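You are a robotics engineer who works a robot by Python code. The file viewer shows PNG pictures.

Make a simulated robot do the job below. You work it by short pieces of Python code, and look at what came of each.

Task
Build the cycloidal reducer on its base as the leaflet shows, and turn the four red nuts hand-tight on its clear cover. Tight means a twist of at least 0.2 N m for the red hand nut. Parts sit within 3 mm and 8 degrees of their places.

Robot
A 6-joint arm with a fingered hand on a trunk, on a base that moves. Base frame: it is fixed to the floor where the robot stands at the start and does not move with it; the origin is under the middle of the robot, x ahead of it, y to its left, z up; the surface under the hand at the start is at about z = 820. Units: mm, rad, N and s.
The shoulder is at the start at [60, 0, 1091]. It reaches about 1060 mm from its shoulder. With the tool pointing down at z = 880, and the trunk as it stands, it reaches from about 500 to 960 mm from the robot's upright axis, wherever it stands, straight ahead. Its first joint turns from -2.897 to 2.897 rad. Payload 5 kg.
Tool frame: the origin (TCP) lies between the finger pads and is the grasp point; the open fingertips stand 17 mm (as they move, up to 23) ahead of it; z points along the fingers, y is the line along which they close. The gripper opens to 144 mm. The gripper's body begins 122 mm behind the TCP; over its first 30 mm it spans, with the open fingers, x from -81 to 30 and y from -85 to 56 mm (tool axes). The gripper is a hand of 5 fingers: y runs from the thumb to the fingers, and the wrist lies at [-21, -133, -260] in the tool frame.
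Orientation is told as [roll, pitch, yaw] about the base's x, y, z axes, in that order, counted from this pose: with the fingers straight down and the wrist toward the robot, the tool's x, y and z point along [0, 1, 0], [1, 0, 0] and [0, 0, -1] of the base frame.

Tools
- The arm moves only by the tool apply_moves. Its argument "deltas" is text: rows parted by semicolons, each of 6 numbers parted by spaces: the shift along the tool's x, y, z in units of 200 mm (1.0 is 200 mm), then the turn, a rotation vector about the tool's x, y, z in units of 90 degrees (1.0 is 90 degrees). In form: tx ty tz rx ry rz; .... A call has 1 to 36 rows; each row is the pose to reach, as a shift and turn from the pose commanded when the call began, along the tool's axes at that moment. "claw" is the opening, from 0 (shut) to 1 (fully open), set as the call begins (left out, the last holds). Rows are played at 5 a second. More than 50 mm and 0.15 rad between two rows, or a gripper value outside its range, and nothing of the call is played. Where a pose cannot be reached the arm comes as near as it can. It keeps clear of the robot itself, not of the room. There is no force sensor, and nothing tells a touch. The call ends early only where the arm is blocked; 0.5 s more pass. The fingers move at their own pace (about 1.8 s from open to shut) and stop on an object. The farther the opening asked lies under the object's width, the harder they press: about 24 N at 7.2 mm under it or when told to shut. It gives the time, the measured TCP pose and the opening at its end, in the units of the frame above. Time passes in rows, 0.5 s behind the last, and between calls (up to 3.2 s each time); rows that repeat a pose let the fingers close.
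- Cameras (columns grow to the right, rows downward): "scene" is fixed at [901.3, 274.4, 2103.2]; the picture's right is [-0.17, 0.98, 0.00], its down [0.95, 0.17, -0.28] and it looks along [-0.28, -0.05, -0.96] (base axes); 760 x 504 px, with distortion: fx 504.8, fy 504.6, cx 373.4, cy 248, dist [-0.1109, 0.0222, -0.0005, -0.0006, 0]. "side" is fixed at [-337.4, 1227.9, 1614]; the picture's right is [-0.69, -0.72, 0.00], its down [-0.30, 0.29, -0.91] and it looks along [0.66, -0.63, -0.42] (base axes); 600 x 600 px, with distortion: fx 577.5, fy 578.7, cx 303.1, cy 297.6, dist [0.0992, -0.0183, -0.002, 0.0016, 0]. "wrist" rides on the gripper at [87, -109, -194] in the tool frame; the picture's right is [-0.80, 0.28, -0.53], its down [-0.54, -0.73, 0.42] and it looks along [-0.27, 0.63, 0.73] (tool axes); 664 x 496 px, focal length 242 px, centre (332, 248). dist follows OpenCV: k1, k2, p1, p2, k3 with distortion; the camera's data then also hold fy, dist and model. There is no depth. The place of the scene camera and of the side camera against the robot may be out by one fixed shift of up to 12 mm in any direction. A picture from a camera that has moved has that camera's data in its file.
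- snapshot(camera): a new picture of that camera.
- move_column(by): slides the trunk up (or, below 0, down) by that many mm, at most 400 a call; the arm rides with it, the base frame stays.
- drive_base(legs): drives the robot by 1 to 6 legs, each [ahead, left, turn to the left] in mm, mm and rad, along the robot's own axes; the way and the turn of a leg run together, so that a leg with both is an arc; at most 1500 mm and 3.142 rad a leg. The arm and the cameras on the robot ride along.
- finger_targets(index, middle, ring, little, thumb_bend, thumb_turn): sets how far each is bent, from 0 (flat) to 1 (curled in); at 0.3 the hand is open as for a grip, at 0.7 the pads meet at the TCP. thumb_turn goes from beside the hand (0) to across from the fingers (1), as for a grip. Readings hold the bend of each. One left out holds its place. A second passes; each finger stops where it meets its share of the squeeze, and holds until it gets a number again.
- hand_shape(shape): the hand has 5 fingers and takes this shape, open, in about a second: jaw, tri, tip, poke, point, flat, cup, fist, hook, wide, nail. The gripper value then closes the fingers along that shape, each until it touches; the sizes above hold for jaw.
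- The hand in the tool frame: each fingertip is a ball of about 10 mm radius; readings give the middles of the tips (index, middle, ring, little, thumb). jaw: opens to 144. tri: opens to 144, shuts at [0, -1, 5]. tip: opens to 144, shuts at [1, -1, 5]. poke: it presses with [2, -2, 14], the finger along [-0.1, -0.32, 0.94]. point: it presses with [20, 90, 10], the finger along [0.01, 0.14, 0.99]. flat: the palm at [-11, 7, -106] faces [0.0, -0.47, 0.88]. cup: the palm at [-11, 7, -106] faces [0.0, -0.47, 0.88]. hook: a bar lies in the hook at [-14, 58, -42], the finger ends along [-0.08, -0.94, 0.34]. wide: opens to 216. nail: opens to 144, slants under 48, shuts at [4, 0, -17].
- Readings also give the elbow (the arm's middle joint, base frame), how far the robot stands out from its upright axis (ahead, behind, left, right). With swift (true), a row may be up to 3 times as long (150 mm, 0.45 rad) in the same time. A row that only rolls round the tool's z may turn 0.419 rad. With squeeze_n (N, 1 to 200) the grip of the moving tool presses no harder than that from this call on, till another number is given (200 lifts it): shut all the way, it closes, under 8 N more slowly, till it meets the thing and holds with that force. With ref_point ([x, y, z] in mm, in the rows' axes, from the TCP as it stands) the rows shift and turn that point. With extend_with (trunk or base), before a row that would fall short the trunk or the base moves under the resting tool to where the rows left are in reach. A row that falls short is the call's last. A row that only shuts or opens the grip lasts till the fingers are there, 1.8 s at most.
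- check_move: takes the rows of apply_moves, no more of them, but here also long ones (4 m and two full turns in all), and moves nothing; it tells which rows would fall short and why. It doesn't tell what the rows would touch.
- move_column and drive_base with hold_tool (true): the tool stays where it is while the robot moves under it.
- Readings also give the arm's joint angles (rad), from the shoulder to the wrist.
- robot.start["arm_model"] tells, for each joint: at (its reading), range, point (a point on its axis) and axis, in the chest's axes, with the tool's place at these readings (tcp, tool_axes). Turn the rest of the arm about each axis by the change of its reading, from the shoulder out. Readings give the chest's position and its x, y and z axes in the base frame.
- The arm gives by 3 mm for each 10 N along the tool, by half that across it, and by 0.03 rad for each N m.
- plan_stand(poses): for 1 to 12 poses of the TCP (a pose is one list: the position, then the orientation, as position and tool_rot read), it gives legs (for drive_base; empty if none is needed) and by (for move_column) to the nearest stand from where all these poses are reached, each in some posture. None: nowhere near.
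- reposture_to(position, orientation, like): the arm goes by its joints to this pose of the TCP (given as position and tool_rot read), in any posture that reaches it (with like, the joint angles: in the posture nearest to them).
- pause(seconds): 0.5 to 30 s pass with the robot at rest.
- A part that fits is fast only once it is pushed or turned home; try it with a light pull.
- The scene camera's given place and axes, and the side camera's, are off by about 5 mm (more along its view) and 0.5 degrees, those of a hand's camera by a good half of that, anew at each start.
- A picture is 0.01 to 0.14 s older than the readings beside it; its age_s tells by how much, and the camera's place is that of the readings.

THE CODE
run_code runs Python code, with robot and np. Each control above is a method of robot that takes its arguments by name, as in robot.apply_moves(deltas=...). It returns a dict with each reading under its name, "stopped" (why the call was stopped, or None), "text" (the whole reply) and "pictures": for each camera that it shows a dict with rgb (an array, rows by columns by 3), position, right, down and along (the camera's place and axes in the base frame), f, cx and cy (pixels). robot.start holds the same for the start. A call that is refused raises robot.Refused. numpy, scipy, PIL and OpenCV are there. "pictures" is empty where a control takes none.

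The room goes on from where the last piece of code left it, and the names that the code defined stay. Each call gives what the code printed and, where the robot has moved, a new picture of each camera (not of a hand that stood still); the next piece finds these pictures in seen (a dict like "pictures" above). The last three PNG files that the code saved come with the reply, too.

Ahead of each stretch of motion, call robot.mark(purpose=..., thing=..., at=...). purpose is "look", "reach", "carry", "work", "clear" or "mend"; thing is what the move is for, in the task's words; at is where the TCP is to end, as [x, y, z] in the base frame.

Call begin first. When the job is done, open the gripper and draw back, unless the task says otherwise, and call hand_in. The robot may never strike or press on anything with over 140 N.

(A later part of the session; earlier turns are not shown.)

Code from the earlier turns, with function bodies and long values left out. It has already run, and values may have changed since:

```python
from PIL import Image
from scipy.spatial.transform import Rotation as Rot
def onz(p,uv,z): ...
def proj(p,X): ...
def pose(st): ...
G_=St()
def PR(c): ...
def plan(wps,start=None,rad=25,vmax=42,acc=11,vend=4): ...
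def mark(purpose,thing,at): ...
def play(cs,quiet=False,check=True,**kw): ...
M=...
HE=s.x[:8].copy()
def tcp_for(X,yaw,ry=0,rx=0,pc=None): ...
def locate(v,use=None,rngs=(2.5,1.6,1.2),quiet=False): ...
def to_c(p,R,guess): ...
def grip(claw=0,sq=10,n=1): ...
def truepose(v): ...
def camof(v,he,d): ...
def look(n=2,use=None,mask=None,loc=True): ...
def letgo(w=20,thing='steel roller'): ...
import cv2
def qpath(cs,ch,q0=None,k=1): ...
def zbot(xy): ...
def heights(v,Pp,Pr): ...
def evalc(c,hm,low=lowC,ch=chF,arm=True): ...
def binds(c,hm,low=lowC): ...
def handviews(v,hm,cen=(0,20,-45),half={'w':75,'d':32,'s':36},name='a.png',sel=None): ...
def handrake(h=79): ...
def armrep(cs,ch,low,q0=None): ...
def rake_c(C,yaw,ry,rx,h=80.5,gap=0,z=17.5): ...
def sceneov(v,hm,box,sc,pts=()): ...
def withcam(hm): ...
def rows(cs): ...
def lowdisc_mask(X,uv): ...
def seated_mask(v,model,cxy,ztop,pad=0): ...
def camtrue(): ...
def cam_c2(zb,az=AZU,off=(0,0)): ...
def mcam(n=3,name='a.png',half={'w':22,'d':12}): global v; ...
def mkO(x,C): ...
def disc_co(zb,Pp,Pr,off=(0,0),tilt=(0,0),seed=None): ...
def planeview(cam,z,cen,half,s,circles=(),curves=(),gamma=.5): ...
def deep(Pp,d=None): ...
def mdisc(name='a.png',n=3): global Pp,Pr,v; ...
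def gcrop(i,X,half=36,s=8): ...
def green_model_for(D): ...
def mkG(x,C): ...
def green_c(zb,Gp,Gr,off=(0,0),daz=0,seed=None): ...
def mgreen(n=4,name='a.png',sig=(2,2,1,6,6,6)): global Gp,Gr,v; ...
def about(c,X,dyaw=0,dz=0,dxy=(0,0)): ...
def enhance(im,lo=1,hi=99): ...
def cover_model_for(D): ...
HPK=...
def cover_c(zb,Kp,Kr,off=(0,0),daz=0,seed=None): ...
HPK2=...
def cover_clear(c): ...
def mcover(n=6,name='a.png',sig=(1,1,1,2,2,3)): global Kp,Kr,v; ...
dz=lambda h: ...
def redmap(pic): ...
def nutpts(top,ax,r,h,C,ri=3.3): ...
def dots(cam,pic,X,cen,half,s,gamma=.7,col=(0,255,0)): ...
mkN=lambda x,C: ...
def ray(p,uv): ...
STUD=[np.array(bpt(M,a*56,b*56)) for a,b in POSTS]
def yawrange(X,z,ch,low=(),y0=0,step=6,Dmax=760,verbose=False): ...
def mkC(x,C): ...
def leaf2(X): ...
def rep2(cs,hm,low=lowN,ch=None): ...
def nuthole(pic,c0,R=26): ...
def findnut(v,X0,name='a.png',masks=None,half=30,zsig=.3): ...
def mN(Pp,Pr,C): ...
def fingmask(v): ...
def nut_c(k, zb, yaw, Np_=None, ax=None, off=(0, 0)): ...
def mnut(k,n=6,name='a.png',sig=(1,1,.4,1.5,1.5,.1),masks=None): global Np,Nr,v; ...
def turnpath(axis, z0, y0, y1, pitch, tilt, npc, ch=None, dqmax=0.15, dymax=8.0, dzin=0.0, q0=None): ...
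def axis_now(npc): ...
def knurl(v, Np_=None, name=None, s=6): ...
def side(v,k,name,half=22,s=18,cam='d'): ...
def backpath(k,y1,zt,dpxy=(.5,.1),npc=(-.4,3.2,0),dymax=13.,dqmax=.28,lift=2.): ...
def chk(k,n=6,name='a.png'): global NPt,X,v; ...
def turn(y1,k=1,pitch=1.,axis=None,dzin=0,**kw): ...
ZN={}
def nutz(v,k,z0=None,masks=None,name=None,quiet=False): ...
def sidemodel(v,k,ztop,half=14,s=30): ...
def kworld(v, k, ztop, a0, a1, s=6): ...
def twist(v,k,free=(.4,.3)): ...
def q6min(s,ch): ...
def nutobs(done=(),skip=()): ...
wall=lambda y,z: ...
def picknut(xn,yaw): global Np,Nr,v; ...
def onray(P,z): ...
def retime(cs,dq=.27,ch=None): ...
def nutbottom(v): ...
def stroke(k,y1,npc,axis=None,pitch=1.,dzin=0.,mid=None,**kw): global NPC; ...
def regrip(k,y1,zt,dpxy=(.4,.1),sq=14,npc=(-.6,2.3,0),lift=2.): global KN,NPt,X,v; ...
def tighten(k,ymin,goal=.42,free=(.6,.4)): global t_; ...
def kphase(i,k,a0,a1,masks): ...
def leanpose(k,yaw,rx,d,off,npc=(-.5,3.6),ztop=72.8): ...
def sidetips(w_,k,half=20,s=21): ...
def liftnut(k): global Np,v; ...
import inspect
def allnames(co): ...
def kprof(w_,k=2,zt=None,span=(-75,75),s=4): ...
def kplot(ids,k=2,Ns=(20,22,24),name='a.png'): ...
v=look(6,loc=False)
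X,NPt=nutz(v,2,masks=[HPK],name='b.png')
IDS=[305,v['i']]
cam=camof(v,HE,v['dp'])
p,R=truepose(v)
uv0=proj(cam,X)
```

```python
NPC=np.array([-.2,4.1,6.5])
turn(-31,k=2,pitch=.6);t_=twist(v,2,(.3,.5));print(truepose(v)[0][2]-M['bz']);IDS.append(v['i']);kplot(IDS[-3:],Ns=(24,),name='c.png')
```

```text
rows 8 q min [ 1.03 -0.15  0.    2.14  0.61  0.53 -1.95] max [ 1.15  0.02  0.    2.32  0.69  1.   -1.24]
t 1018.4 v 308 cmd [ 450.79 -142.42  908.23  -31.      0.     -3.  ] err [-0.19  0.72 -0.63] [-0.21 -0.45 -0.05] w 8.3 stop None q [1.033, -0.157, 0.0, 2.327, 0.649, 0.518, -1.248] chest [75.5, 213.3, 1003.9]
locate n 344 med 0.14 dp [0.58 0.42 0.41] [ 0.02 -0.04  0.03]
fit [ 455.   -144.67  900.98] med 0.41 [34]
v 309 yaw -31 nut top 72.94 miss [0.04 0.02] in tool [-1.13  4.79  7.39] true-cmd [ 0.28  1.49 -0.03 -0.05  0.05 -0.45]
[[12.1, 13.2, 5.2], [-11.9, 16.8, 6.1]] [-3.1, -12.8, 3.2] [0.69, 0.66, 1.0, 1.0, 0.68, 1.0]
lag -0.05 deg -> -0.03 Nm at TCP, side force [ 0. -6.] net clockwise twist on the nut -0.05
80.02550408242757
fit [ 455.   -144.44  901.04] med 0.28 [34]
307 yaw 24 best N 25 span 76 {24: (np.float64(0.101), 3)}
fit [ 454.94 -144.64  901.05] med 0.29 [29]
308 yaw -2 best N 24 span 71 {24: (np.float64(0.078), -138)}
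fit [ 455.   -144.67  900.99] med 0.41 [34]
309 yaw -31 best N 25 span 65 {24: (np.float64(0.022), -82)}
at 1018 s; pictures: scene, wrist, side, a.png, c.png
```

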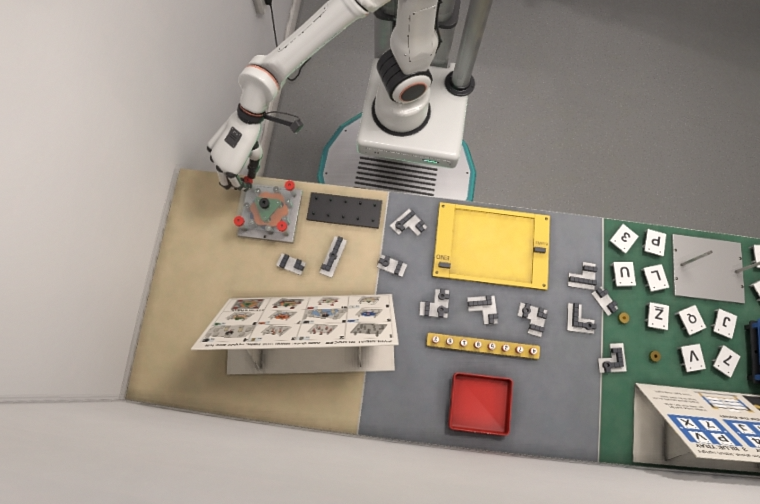

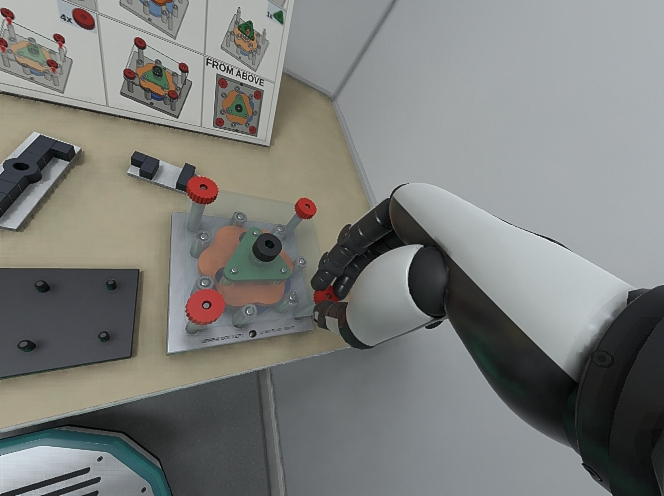

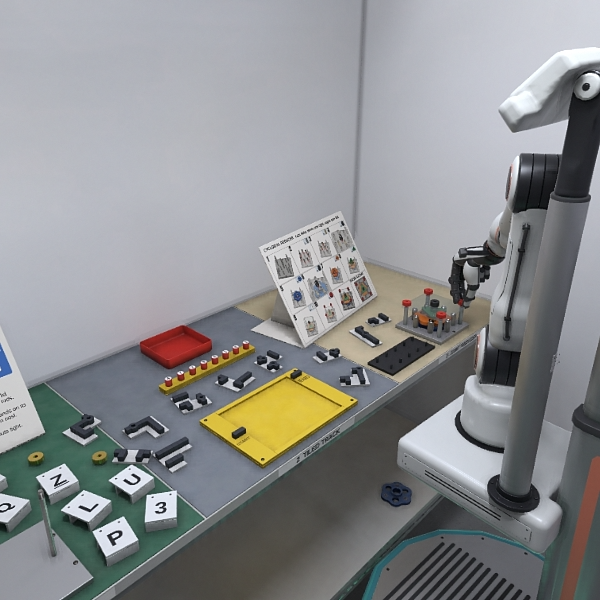

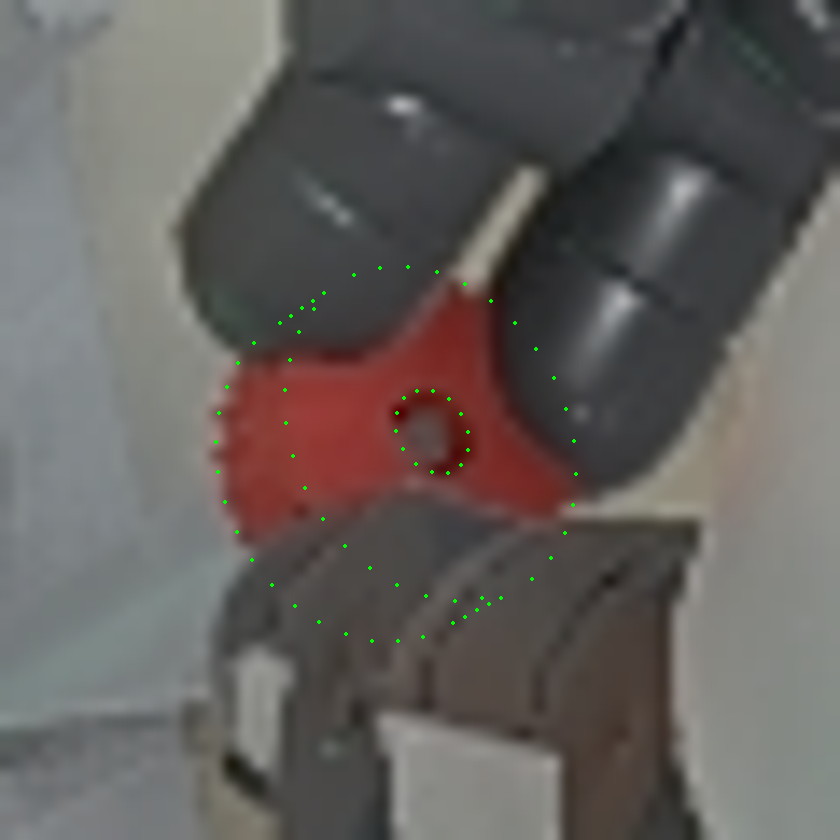

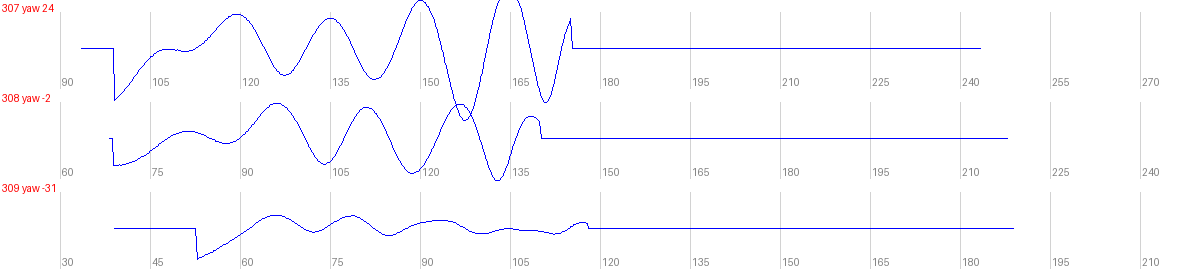

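```python
v_t=v;pa,Ra=truepose(v_t)
letgo(40,'red nut')
v=look(6,loc=False);v['mask']=[HPK];locate(v);X,NPt=nutz(v,2,masks=[HPK],name='a.png');IDS.append(v['i']);pb,Rb=truepose(v)
print('spring back',to_c(pb,Rb,G_.c)-to_c(pa,Ra,G_.c))
tg=tcp_for(np.r_[STUD[2]-[.85,.55],M['bz']+72.9+.5],61,0,-3,pc=np.array([.1,3.5,6.9]));print(tg)
cs=retime(plan([G_.c+[0,0,2,4,0,0],tg+[0,0,2,-1,0,0],tg],rad=4,vmax=48,acc=16,vend=6));print(len(cs))
mark('reach','red nut',tg);play(cs)
v=look(6,loc=False);v['mask']=[HPK];locate(v);X,NPt=nutz(v,2,masks=[HPK],name='b.png');print(truepose(v)[0][2]-M['bz'],G_.st['fingertips']);IDS.append(v['i'])
kplot([305]+IDS[-4:],Ns=(24,),name='c.png')
```

```text
t 1020.0 v 309 cmd [ 450.79 -142.42  908.23  -31.      0.     -3.  ] err [ 0.21  1.12 -0.93] [-0.21 -0.45 -0.05] w 40.3 stop None q [1.031, -0.159, 0.0, 2.328, 0.648, 0.517, -1.244] chest [75.7, 213.4, 1003.9]
locate n 333 med 0.13 dp [0.37 0.23 0.09] [ 0.02 -0.02 -0.01]
fit [ 455.05 -144.8   901.  ] med 0.24 [63]
v 310 yaw -31 nut top 73.13 miss [0.02 0.01] in tool [-1.66  4.58  6.97] true-cmd [ 0.74  1.82 -0.24 -0.09  0.04 -0.41]
spring back [ 0.46  0.33 -0.21 -0.04 -0.01  0.04]
[ 452.29 -148.57  908.28   61.      0.     -3.  ]
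14
t 1023.1 v 310 cmd [ 452.29 -148.57  908.28   61.      0.     -3.  ] err [ 1.11  1.97 -0.98] [-0.12 -0.06 -0.04] w 40.4 stop None q [1.086, 0.417, 0.0, 1.621, -0.024, 1.864, -2.892] chest [77.1, 212.4, 1002.9]
locate n 287 med 0.12 dp [ 0.09 -0.59 -0.15] [0.01 0.09 0.06]
fit [ 455.2  -144.53  901.24] med 0.24 [62]
v 311 yaw 61 nut top 73.42 miss [ 0.03 -0.05] in tool [0.43 3.54 6.29] true-cmd [ 1.16  0.34 -0.59  0.06 -0.03  0.07]
79.52139048354059 [[13.0, 29.8, 6.0], [-13.4, 30.6, 5.0], [-35.6, -10.3, -79.1], [-52.2, -12.4, -87.9], [-0.5, -30.7, 4.1]]
fit [ 454.98 -144.48  901.36] med 0.32 [63]
305 yaw 61 best N 21 span 146 {24: (np.float64(0.043), 140)}
fit [ 454.88 -144.59  901.17] med 0.32 [29]
308 yaw -2 best N 24 span 72 {24: (np.float64(0.078), -138)}
fit [ 454.97 -144.6   901.09] med 0.4 [34]
309 yaw -31 best N 25 span 65 {24: (np.float64(0.022), -83)}
fit [ 455.02 -144.74  901.09] med 0.24 [63]
310 yaw -31 best N 27 span 150 {24: (np.float64(0.013), 124)}
fit [ 455.15 -144.55  901.31] med 0.24 [62]
311 yaw 61 best N 22 span 150 {24: (np.float64(0.048), -60)}
at 1023 s; pictures: scene, wrist, side, a.png, b.png, c.png
```

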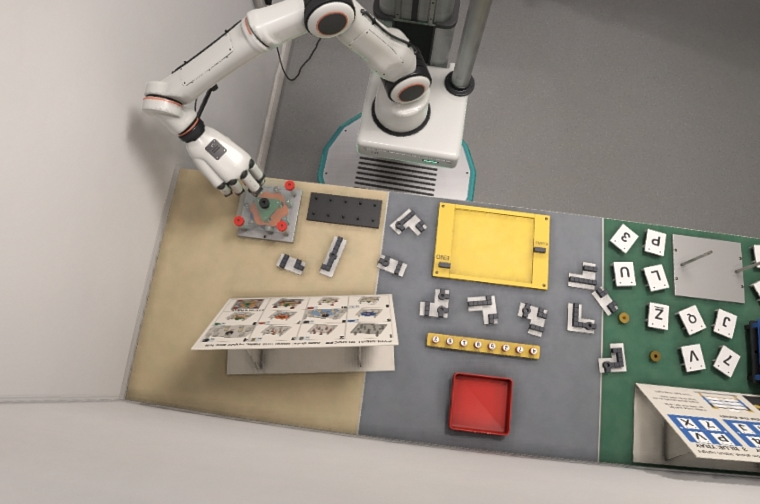

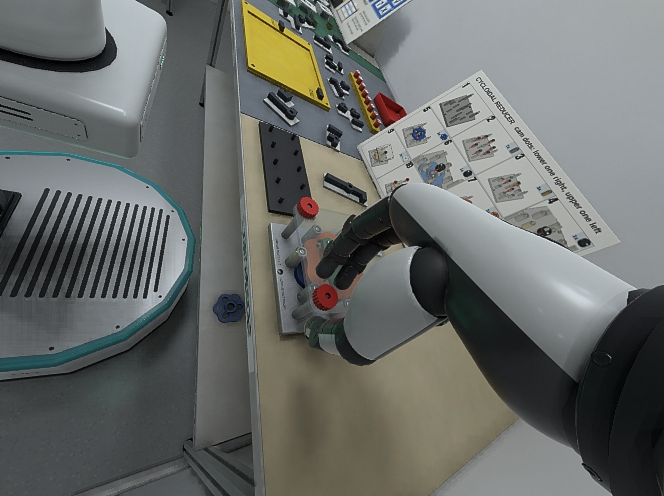

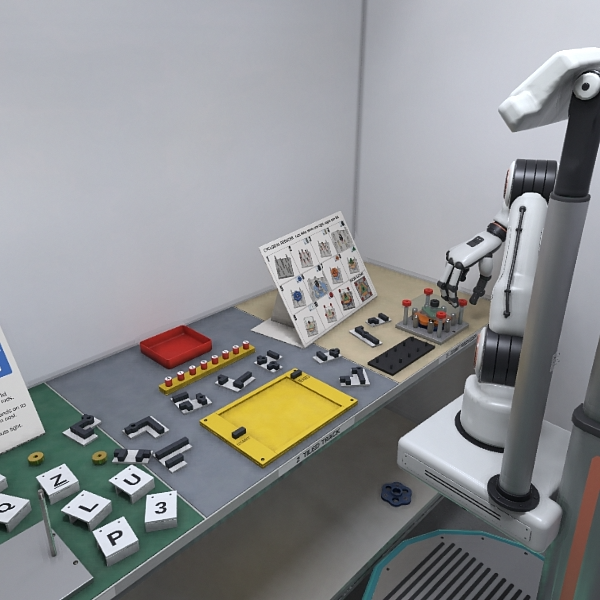

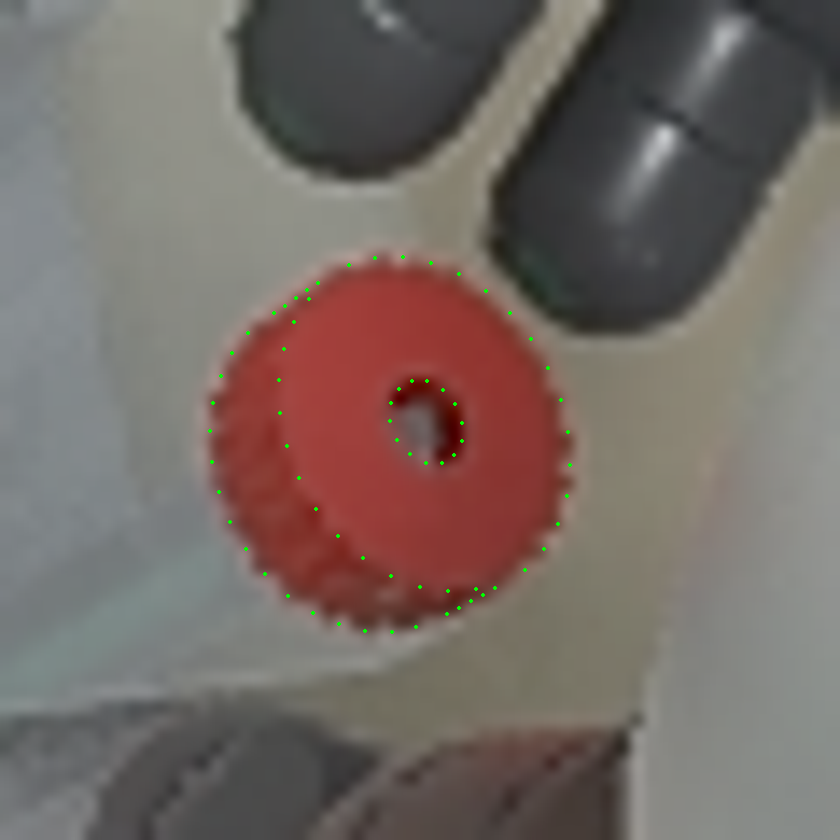

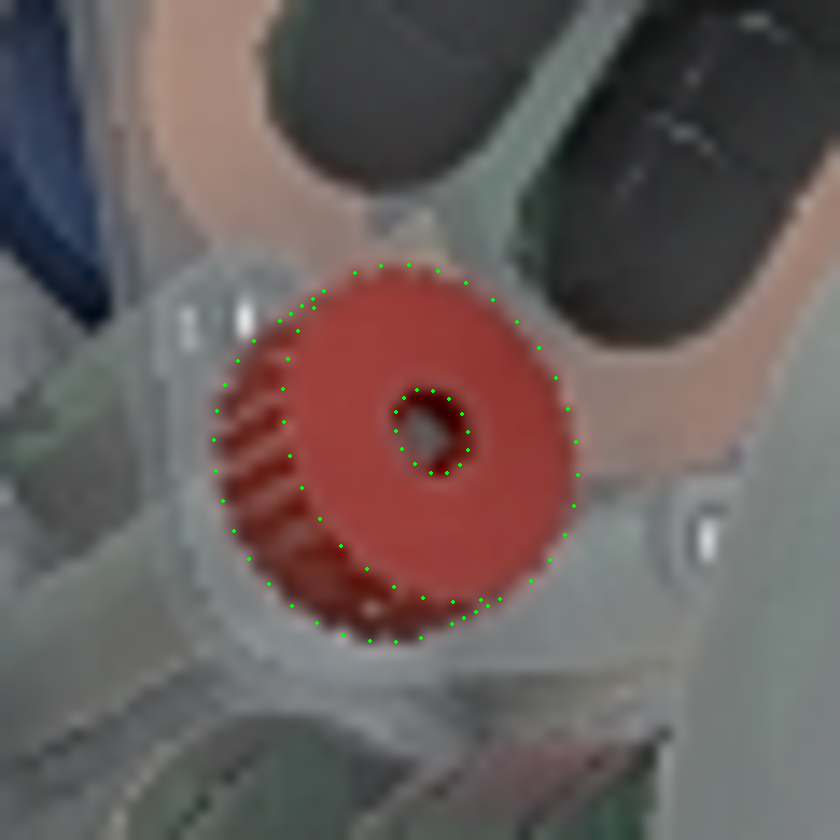

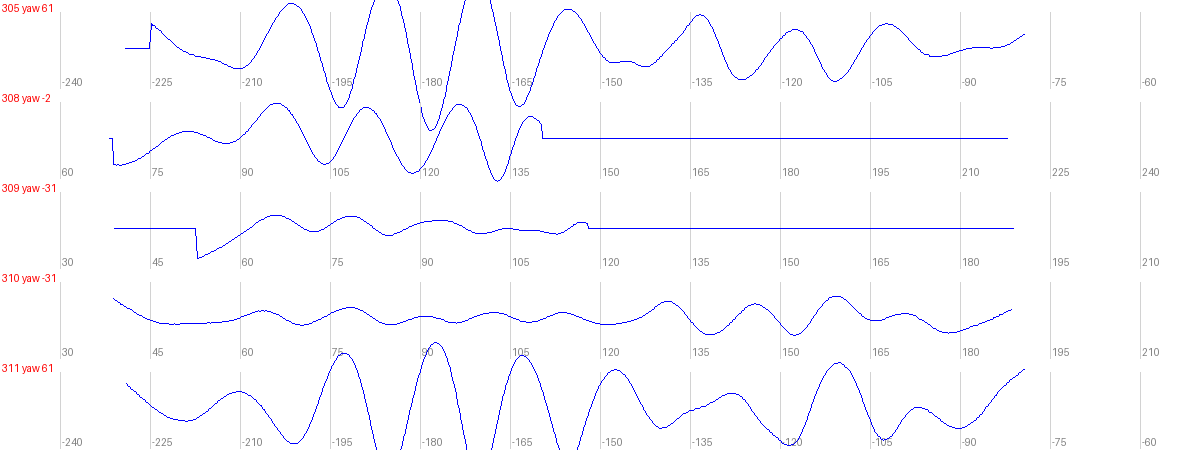

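```python
def bore(i_,k):
    w_=G_.views[i_];z0=ZN[k];X_,t_=nutz(w_,k,masks=[HPK] if w_['st']['width']>30 else [HPK2],quiet=True);ZN[k]=z0
    cam=camof(w_,HE,w_['dp']);C=cam['position'];u=(C-X_)[:2];ang=np.degrees(np.arctan2(np.linalg.norm(u),C[2]-X_[2]));u=np.r_[u/np.linalg.norm(u),0];w=np.cross([0,0,1],u)
    g=np.arange(-7,7.01,.1);A,B=np.meshgrid(g,g);P=X_+A[...,None]*u+B[...,None]*w
    uv=proj(cam,P.reshape(-1,3)).reshape(*A.shape,2).astype(np.float32);im=cv2.remap(w_['w']['rgb'].astype(np.float32),uv[...,0],uv[...,1],cv2.INTER_CUBIC)
    lin=(im.clip(0,255)/255)**2.2;r=np.hypot(A,B);top=lin[(r>5)&(r<7)].mean(0)
    # grey = green beyond what red plastic gives
    gr=lin[...,1]-lin[...,0]*top[1]/top[0];m=r<4.6
    return X_[2]-M['bz'],ang,gr[m].sum()*.01/top[0],(gr*A)[m].sum()/gr[m].sum(),Image.fromarray((255*(im.clip(0,255)/255)**.7).astype(np.uint8))
ims=[]
import io,contextlib
for k,ids in ((0,[257,259,261,263,271]),(2,[281,283,285,287,305,311]),(2,[290,296,300,301,304,310])):
    row=Image.new('RGB',(141*6,141))
    for j,i_ in enumerate(ids):
        with contextlib.redirect_stdout(io.StringIO()): z,ang,S,cx,im=bore(i_,k)
        print(k,i_,'yaw %.0f'%G_.views[i_]['c'][3],'top %.2f'%z,'angle %.1f'%ang,'grey %.2f'%S,'centroid %.2f'%cx);row.paste(im,(141*j,0))
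    ims.append(row)
o=Image.new('RGB',(141*6,141*3));[o.paste(r_,(0,141*j)) for j,r_ in enumerate(ims)];o.resize((141*9,int(141*4.5))).save('a.png')
```

```text
0 257 yaw 82 top 72.53 angle 35.1 grey 0.46 centroid 1.18
0 259 yaw 82 top 75.19 angle 35.9 grey 0.94 centroid 0.48
0 261 yaw 82 top 74.53 angle 35.4 grey 1.47 centroid 1.02
0 263 yaw 76 top 73.64 angle 35.7 grey 1.83 centroid 0.96
0 271 yaw -212 top 73.13 angle 35.8 grey 74.68 centroid 1.23
2 281 yaw 63 top 76.38 angle 35.4 grey 0.91 centroid 0.37
2 283 yaw 63 top 75.51 angle 35.6 grey 0.67 centroid 0.29
2 285 yaw 63 top 74.63 angle 35.7 grey 0.93 centroid 0.91
2 287 yaw 63 top 73.68 angle 35.9 grey 1.46 centroid 1.18
2 305 yaw 61 top 73.32 angle 37.9 grey 2.01 centroid 0.90
2 311 yaw 61 top 73.43 angle 38.1 grey 1.87 centroid 1.26
2 290 yaw -100 top 73.46 angle 35.6 grey 7.21 centroid 1.31
2 296 yaw -226 top 72.43 angle 35.9 grey 80.29 centroid 1.23
2 300 yaw -253 top 72.72 angle 35.8 grey 17.53 centroid 1.05
2 301 yaw 4 top 73.03 angle 36.0 grey 2.87 centroid 1.02
2 304 yaw -14 top 73.08 angle 35.8 grey 1.91 centroid 1.19
2 310 yaw -31 top 73.14 angle 38.8 grey 2.93 centroid 1.34
at 1023 s; pictures: a.png
```

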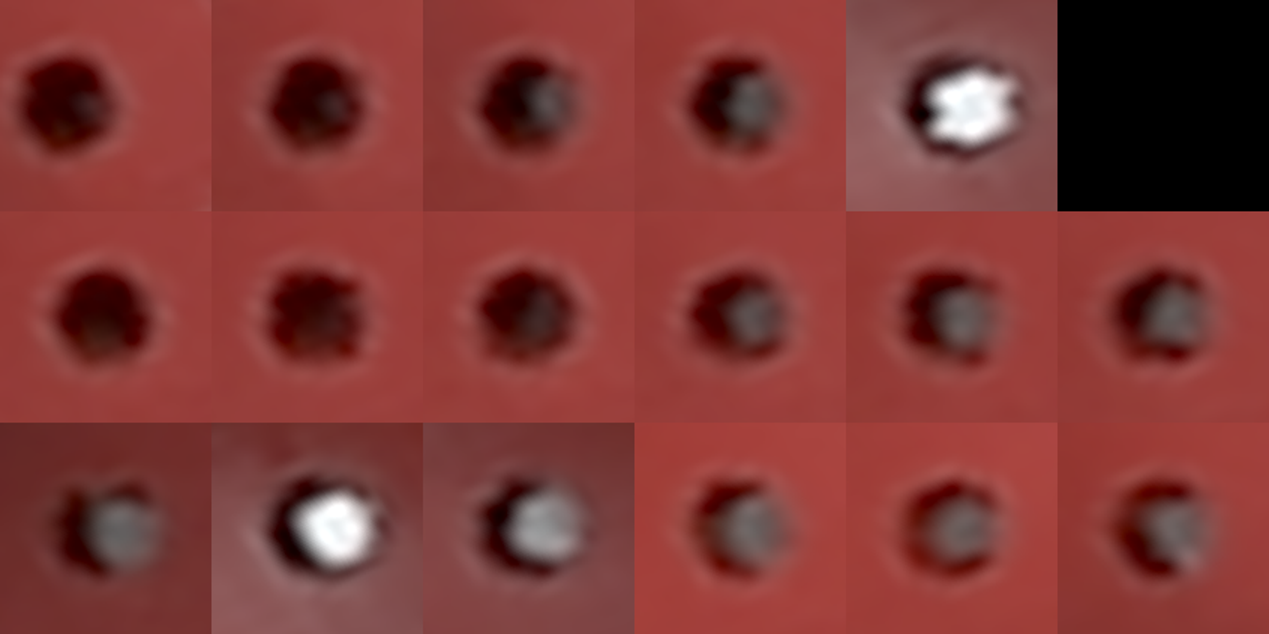

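```python
mark('work','red nut',G_.c);grip(0,14,1);KN=[];chk(2);print(truepose(v)[0][2]-M['bz']);t_=twist(v,2,(1.,.4));IDS=[311,v['i']]
NPC=np.array([0.,3.8,6.5])
if G_.st['width']>8:
    turn(55,k=2,pitch=.6);t_=twist(v,2,(1.,.4));print(truepose(v)[0][2]-M['bz']);IDS.append(v['i'])
kplot(IDS,Ns=(24,),name='c.png')
```

```text
t 1025.0 v 311 cmd [ 452.29 -148.57  908.28   61.      0.     -3.  ] err [ 1.01  1.97 -1.18] [-0.1  -0.01 -0.04] w 14.6 stop None q [1.086, 0.417, 0.0, 1.62, -0.026, 1.864, -2.89] chest [77.0, 212.4, 1002.9]
[11.4, 15.0, 4.7] [-0.9, -15.0, 2.9]
locate n 290 med 0.11 dp [ 0.12 -0.52 -0.16] [0.04 0.1  0.04]
fit [ 455.15 -144.78  901.25] med 0.37 [37]
v 312 yaw 61 nut top 73.23 miss [ 0.11 -0.23] in tool [0.14 3.54 6.34] true-cmd [ 1.01  0.3  -0.72 -0.    0.08  0.1 ]
[[11.4, 15.0, 4.7], [-11.5, 15.4, 4.5]] [-0.9, -15.0, 2.9] [0.68, 0.68, 0.99, 1.0, 0.66, 1.0]
79.38907639582828
lag -0.00 deg -> -0.00 Nm at TCP, side force [-0.  1.] net clockwise twist on the nut 0.00
rows 3 q min [ 1.09  0.39  0.    1.61 -0.03  1.8  -2.89] max [ 1.1   0.42  0.    1.66  0.04  1.87 -2.8 ]
t 1026.0 v 312 cmd [ 451.93 -148.34  908.27   55.      0.     -3.  ] err [ 1.47  0.94 -2.27] [ 0.28 -0.06  0.01] w 13.3 stop None q [1.105, 0.389, 0.0, 1.665, 0.047, 1.796, -2.803] chest [76.8, 212.5, 1002.9]
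locate n 301 med 0.13 dp [-0.02 -0.29  0.57] [0.01 0.09 0.14]
fit [ 454.96 -144.41  901.15] med 0.21 [34]
v 313 yaw 55 nut top 73.10 miss [-0.06  0.15] in tool [0.28 3.48 6.2 ] true-cmd [ 1.    0.58 -1.    0.08  0.18 -0.25]
[[12.1, 14.3, 5.1], [-11.5, 15.4, 4.5]] [-2.1, -14.6, 2.8] [0.68, 0.67, 1.0, 1.0, 0.66, 1.0]
lag 0.08 deg -> 0.05 Nm at TCP, side force [ 0. -1.] net clockwise twist on the nut 0.04
79.09869770342334
fit [ 455.2  -144.53  901.23] med 0.24 [62]
311 yaw 61 best N 22 span 150 {24: (np.float64(0.048), -59)}
fit [ 455.24 -144.76  901.12] med 0.4 [38]
312 yaw 61 best N 23 span 72 {24: (np.float64(0.121), -21)}
fit [ 454.98 -144.41  901.12] med 0.2 [34]
313 yaw 55 best N 23 span 78 {24: (np.float64(0.111), -46)}
at 1026 s; pictures: scene, wrist, side, a.png, c.png
```

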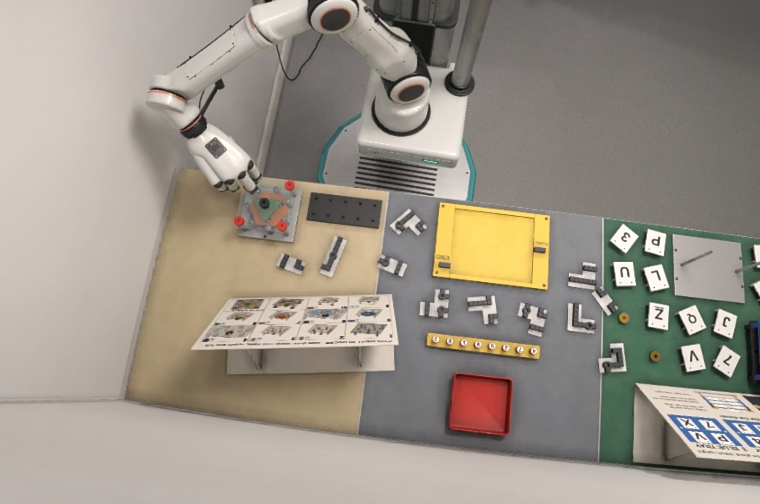

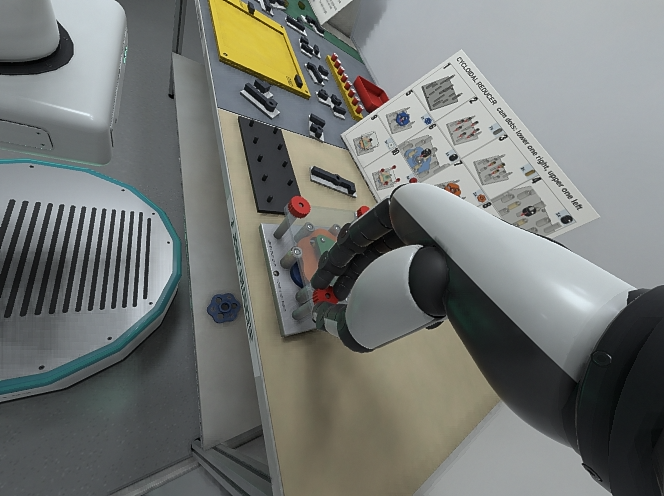

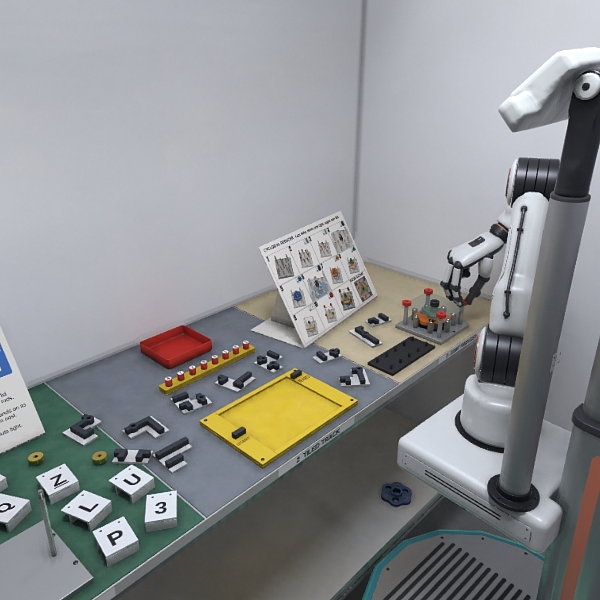

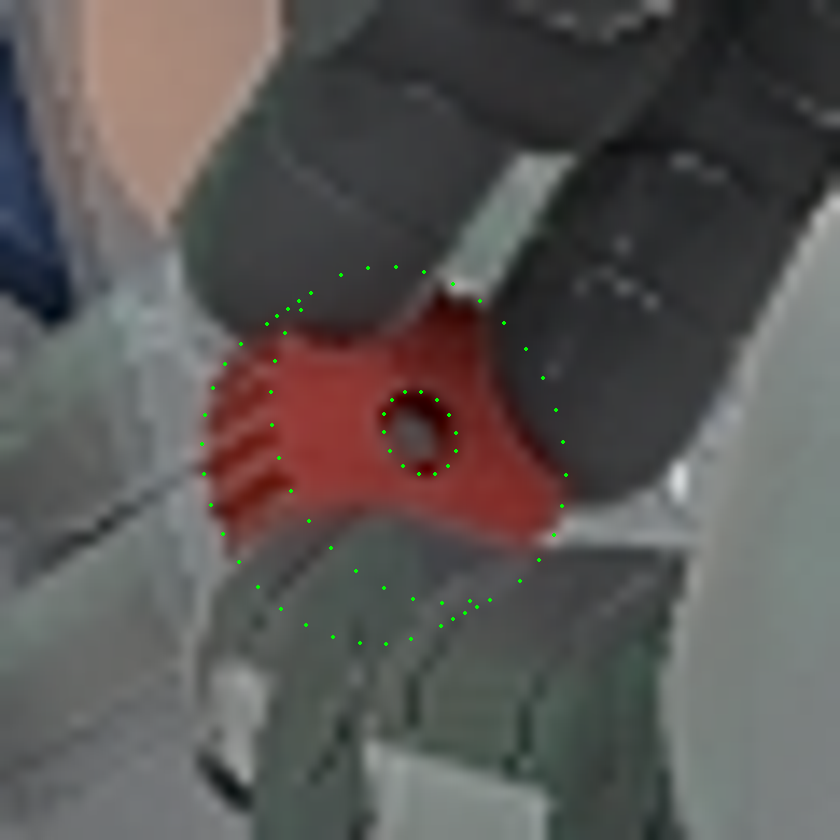

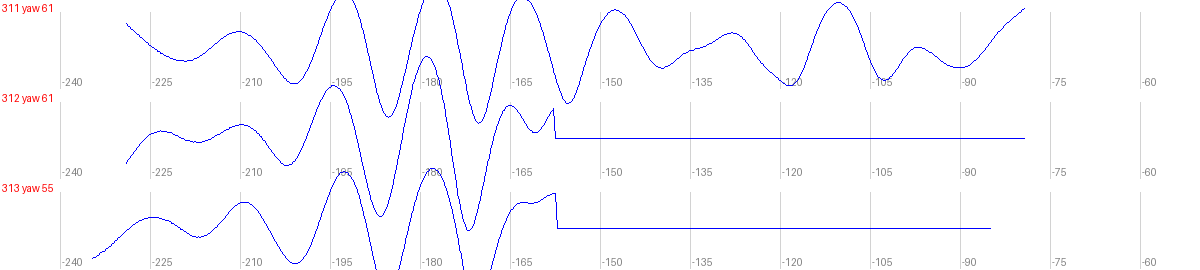

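```python
def step(dy,**kw):
    global t_
    with contextlib.redirect_stdout(io.StringIO()) as f_:
        turn(G_.c[3]-dy,k=2,pitch=.3,**kw)
    p,R=truepose(v);d=to_c(p,R,G_.c)-G_.c;IDS.append(v['i'])
    with contextlib.redirect_stdout(io.StringIO()): a,g,wg=kprof(v,2,span=(-62,-5))
    ph=np.sum(g*np.exp(-1j*24*np.radians(a)));ft=G_.st['fingertips'];er=np.degrees(Rot.from_matrix(pose(G_.st)[1]@PR(G_.c)[1].T).as_rotvec())[2]
    print(v['i'],'yaw %.1f'%G_.c[3],'lag %.2f (read %.2f)'%(d[3],er),'d',d[:3].round(2),'nut',NPt.round(1),'knurl %.1f'%((-np.degrees(np.angle(ph))/24)%15),'w',G_.st['width'],ft[0],ft[1],ft[4]);return d,ft
for j in range(2):
    d,ft=step(7)
    if d[3]>.55 or ft[4][0]<-4.5 or min(ft[0][1],ft[1][1])<10.5: break
kplot(IDS[-5:],Ns=(24,),name='c.png')
```

```text
314 yaw 48.0 lag 0.36 (read 0.25) d [ 0.71  0.96 -0.65] nut [-0.3  3.4  6.4] knurl 1.7 w 13.1 [12.1, 14.0, 5.2] [-12.6, 16.1, 4.6] [-3.2, -14.7, 2.5]
315 yaw 41.0 lag 0.25 (read 0.21) d [ 0.59 -0.01 -0.52] nut [0.2 4.1 6.7] knurl 1.2 w 13.6 [12.1, 14.5, 5.7] [-13.2, 15.6, 5.4] [0.5, -15.2, 3.1]
fit [ 455.21 -144.53  901.23] med 0.24 [62]
311 yaw 61 best N 22 span 150 {24: (np.float64(0.048), -59)}
fit [ 455.24 -144.76  901.1 ] med 0.4 [38]
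312 yaw 61 best N 23 span 72 {24: (np.float64(0.121), -21)}
fit [ 454.98 -144.4   901.12] med 0.19 [34]
313 yaw 55 best N 23 span 78 {24: (np.float64(0.111), -46)}
fit [ 455.06 -144.47  901.13] med 0.22 [35]
314 yaw 48 best N 22 span 81 {24: (np.float64(0.083), -46)}
fit [ 455.1  -144.51  901.01] med 0.21 [32]
315 yaw 41 best N 24 span 71 {24: (np.float64(0.118), -29)}
at 1028 s; pictures: scene, wrist, side, a.png, c.png
```

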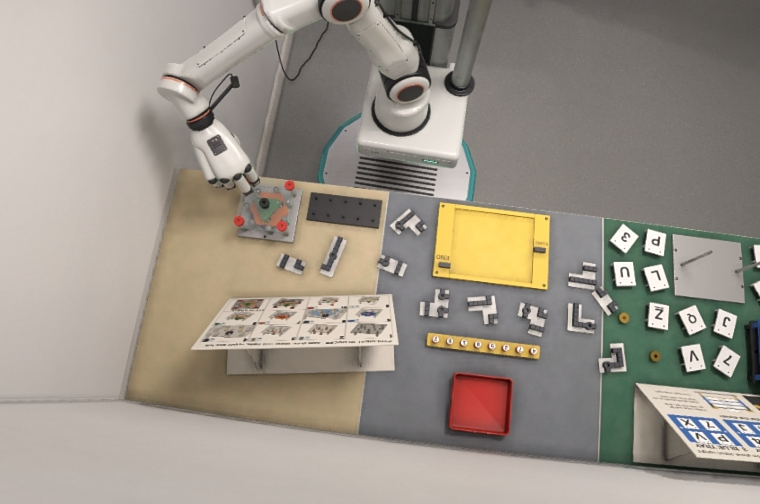

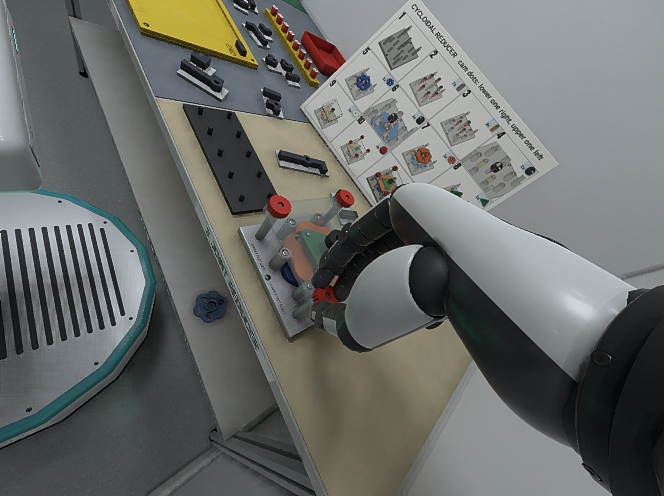

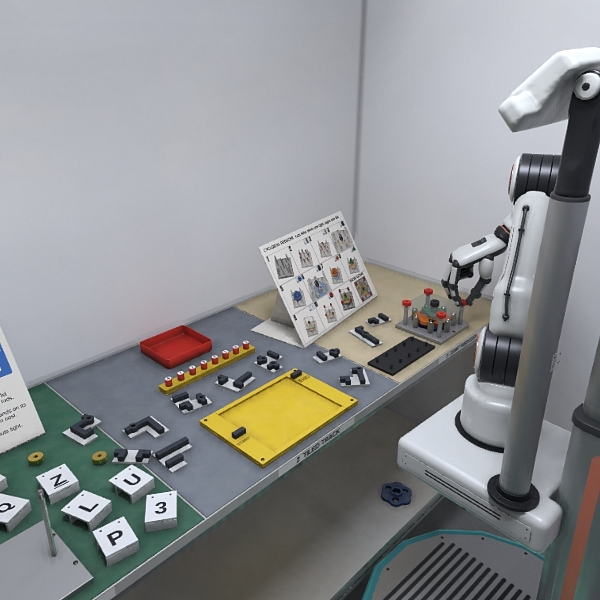

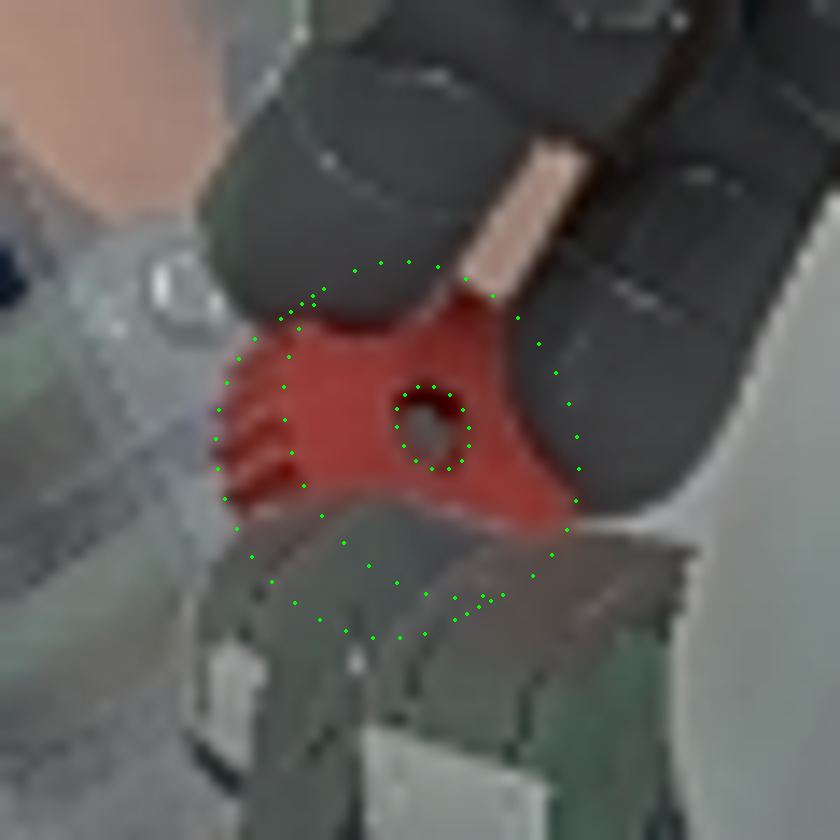

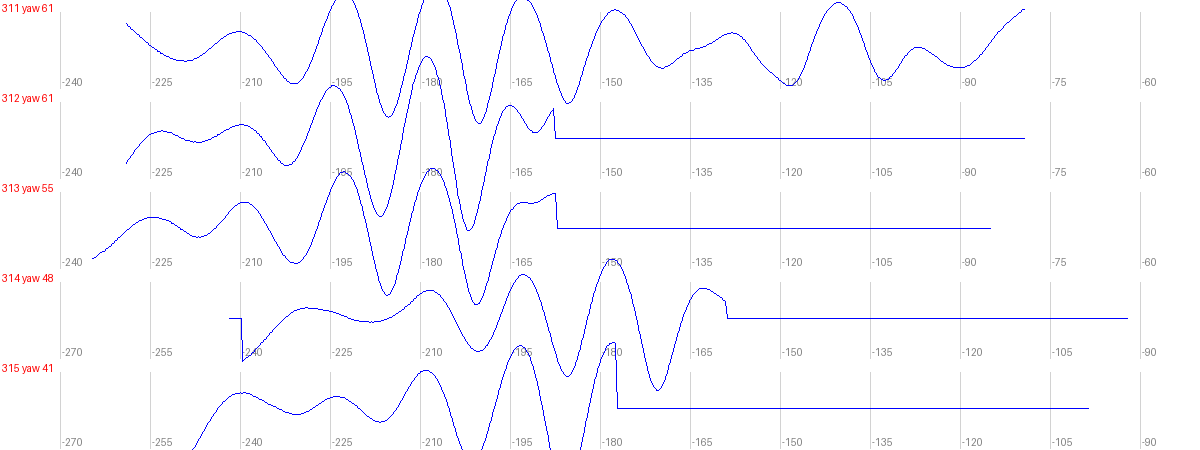

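```python
mark('work','red nut',G_.c);grip(0,24,1)
for j in range(3):
    d,ft=step(7)
    if d[3]>.6 or ft[4][0]<-4.8 or min(ft[0][1],ft[1][1])<10. or np.linalg.norm(d[:2]-[.7,.4])>2.8: break
kplot(IDS[-5:],Ns=(24,),name='c.png')
```

```text
t 1028.5 v 315 cmd [ 451.18 -147.66  908.25   41.      0.     -3.  ] err [-0.98 -0.14 -0.65] [0.12 0.21 0.21] w 12.6 stop None q [1.138, 0.305, 0.0, 1.78, 0.201, 1.614, -2.594] chest [77.0, 212.3, 1002.9]
[12.9, 13.8, 4.1] [2.0, -14.0, 3.2]
316 yaw 34.0 lag 0.11 (read 0.09) d [ 0.18  0.62 -0.59] nut [-0.4  4.   6.8] knurl 1.3 w 10.0 [13.4, 13.1, 4.6] [-14.0, 14.2, 5.0] [0.3, -13.5, 3.1]
317 yaw 27.0 lag 0.17 (read 0.10) d [-0.27  0.83 -0.35] nut [-0.6  4.5  6.9] knurl 2.6 w 10.0 [13.1, 12.3, 4.9] [-15.0, 14.1, 5.1] [-1.9, -13.9, 2.9]
318 yaw 20.0 lag 0.35 (read 0.30) d [-0.54  1.17 -0.17] nut [-0.9  4.8  6.9] knurl 3.4 w 9.9 [13.1, 12.3, 4.9] [-13.3, 14.8, 5.0] [-3.5, -12.7, 3.1]
fit [ 455.03 -144.47  901.18] med 0.21 [35]
314 yaw 48 best N 22 span 81 {24: (np.float64(0.083), -46)}
fit [ 455.06 -144.52  901.06] med 0.27 [32]
315 yaw 41 best N 24 span 71 {24: (np.float64(0.118), -29)}
fit [ 454.9  -144.56  901.07] med 0.15 [31]
316 yaw 34 best N 23 span 66 {24: (np.float64(0.088), -19)}
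fit [ 454.98 -144.29  901.29] med 0.32 [32]
317 yaw 27 best N 24 span 63 {24: (np.float64(0.1), -72)}
fit [ 454.94 -144.19  901.56] med 0.4 [35]
318 yaw 20 best N 25 span 61 {24: (np.float64(0.11), -85)}
at 1031 s; pictures: scene, wrist, side, a.png, c.png
```

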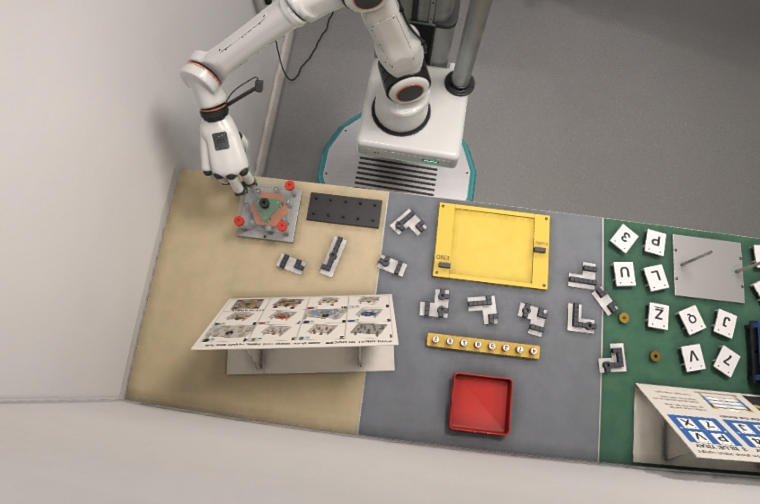

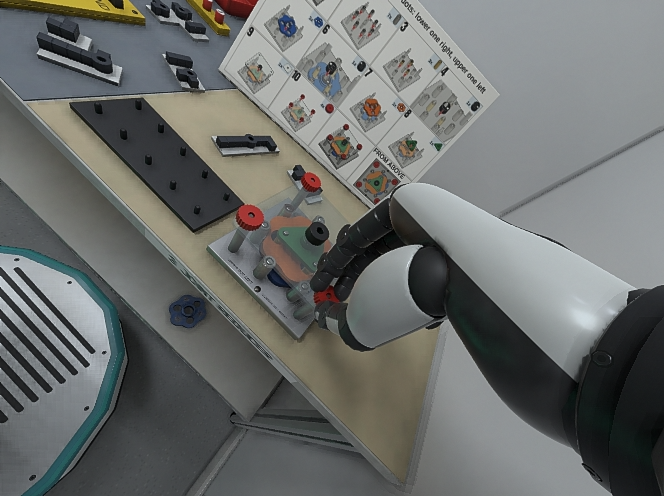

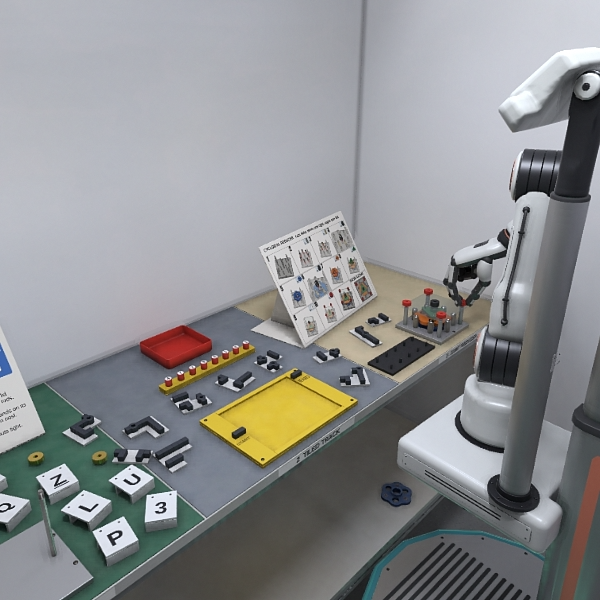

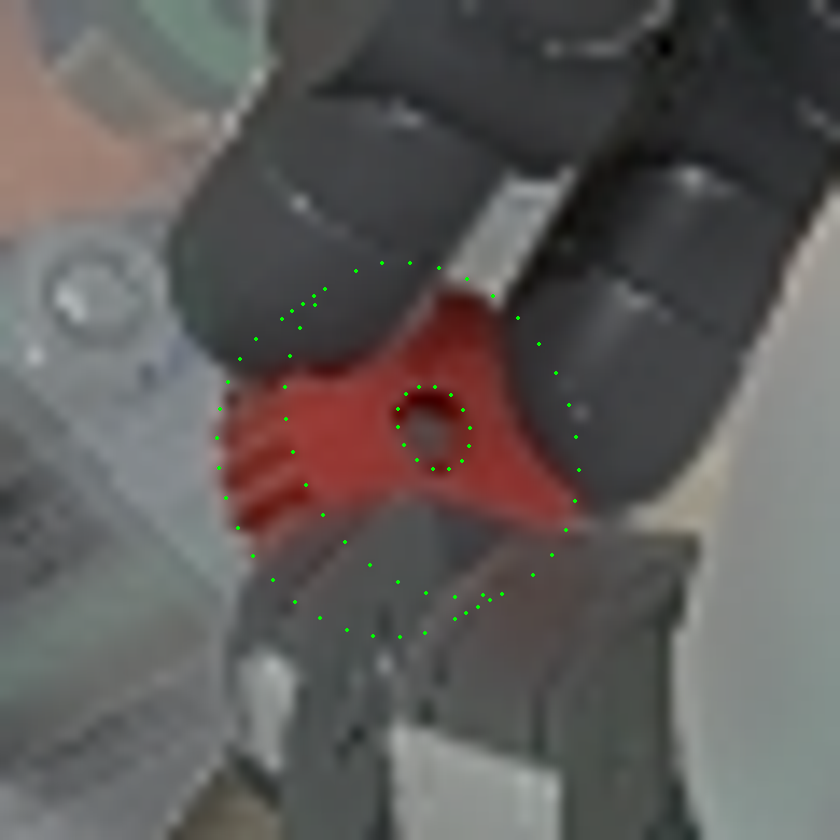

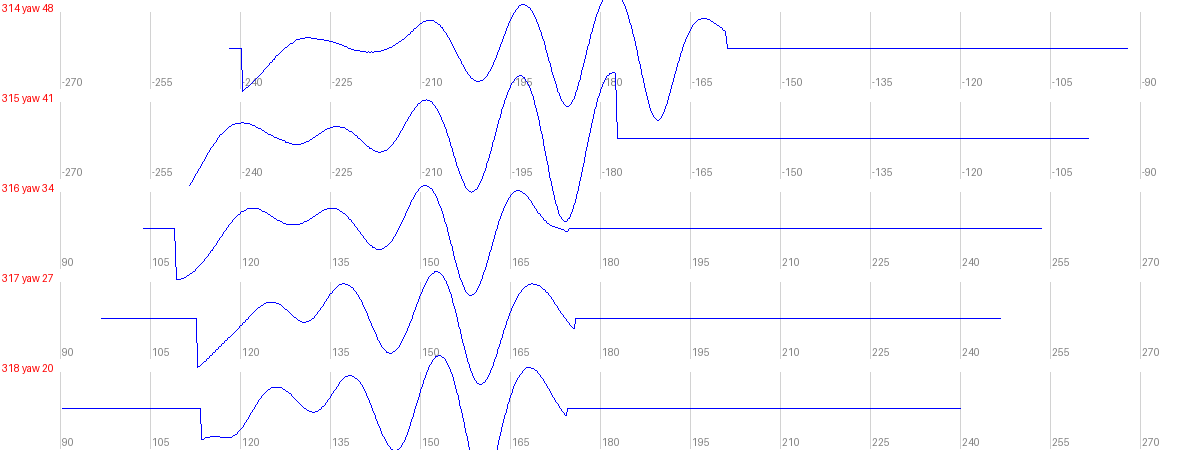

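```python
for j in range(2):
    d,ft=step(5)
    if d[3]>.55 or ft[4][0]<-5.5 or min(ft[0][1],ft[1][1])<10. or np.linalg.norm(d[:2]-[.3,.5])>2.8: break
kplot(IDS[-4:],Ns=(24,),name='c.png')
```

```text
319 yaw 15.0 lag 0.37 (read 0.41) d [-0.19  1.12 -0.13] nut [-0.7  4.6  7. ] knurl 2.0 w 9.6 [13.0, 11.2, 5.3] [-12.2, 15.8, 6.3] [-2.8, -14.5, 3.6]
320 yaw 10.0 lag 0.89 (read 0.78) d [-0.18  0.76 -0.5 ] nut [-0.5  4.5  6.9] knurl 0.6 w 10.6 [13.2, 12.7, 4.6] [-10.9, 15.6, 5.0] [-1.4, -13.5, 1.9]
fit [ 455.04 -144.3   901.2 ] med 0.32 [32]
317 yaw 27 best N 24 span 63 {24: (np.float64(0.101), -71)}
fit [ 455.   -144.21  901.47] med 0.4 [35]
318 yaw 20 best N 25 span 61 {24: (np.float64(0.11), -85)}
fit [ 455.22 -144.28  901.14] med 0.32 [38]
319 yaw 15 best N 23 span 61 {24: (np.float64(0.095), -52)}
fit [ 454.96 -144.47  901.09] med 0.25 [32]
320 yaw 10 best N 24 span 63 {24: (np.float64(0.079), -25)}
at 1033 s; pictures: scene, wrist, side, a.png, c.png
```

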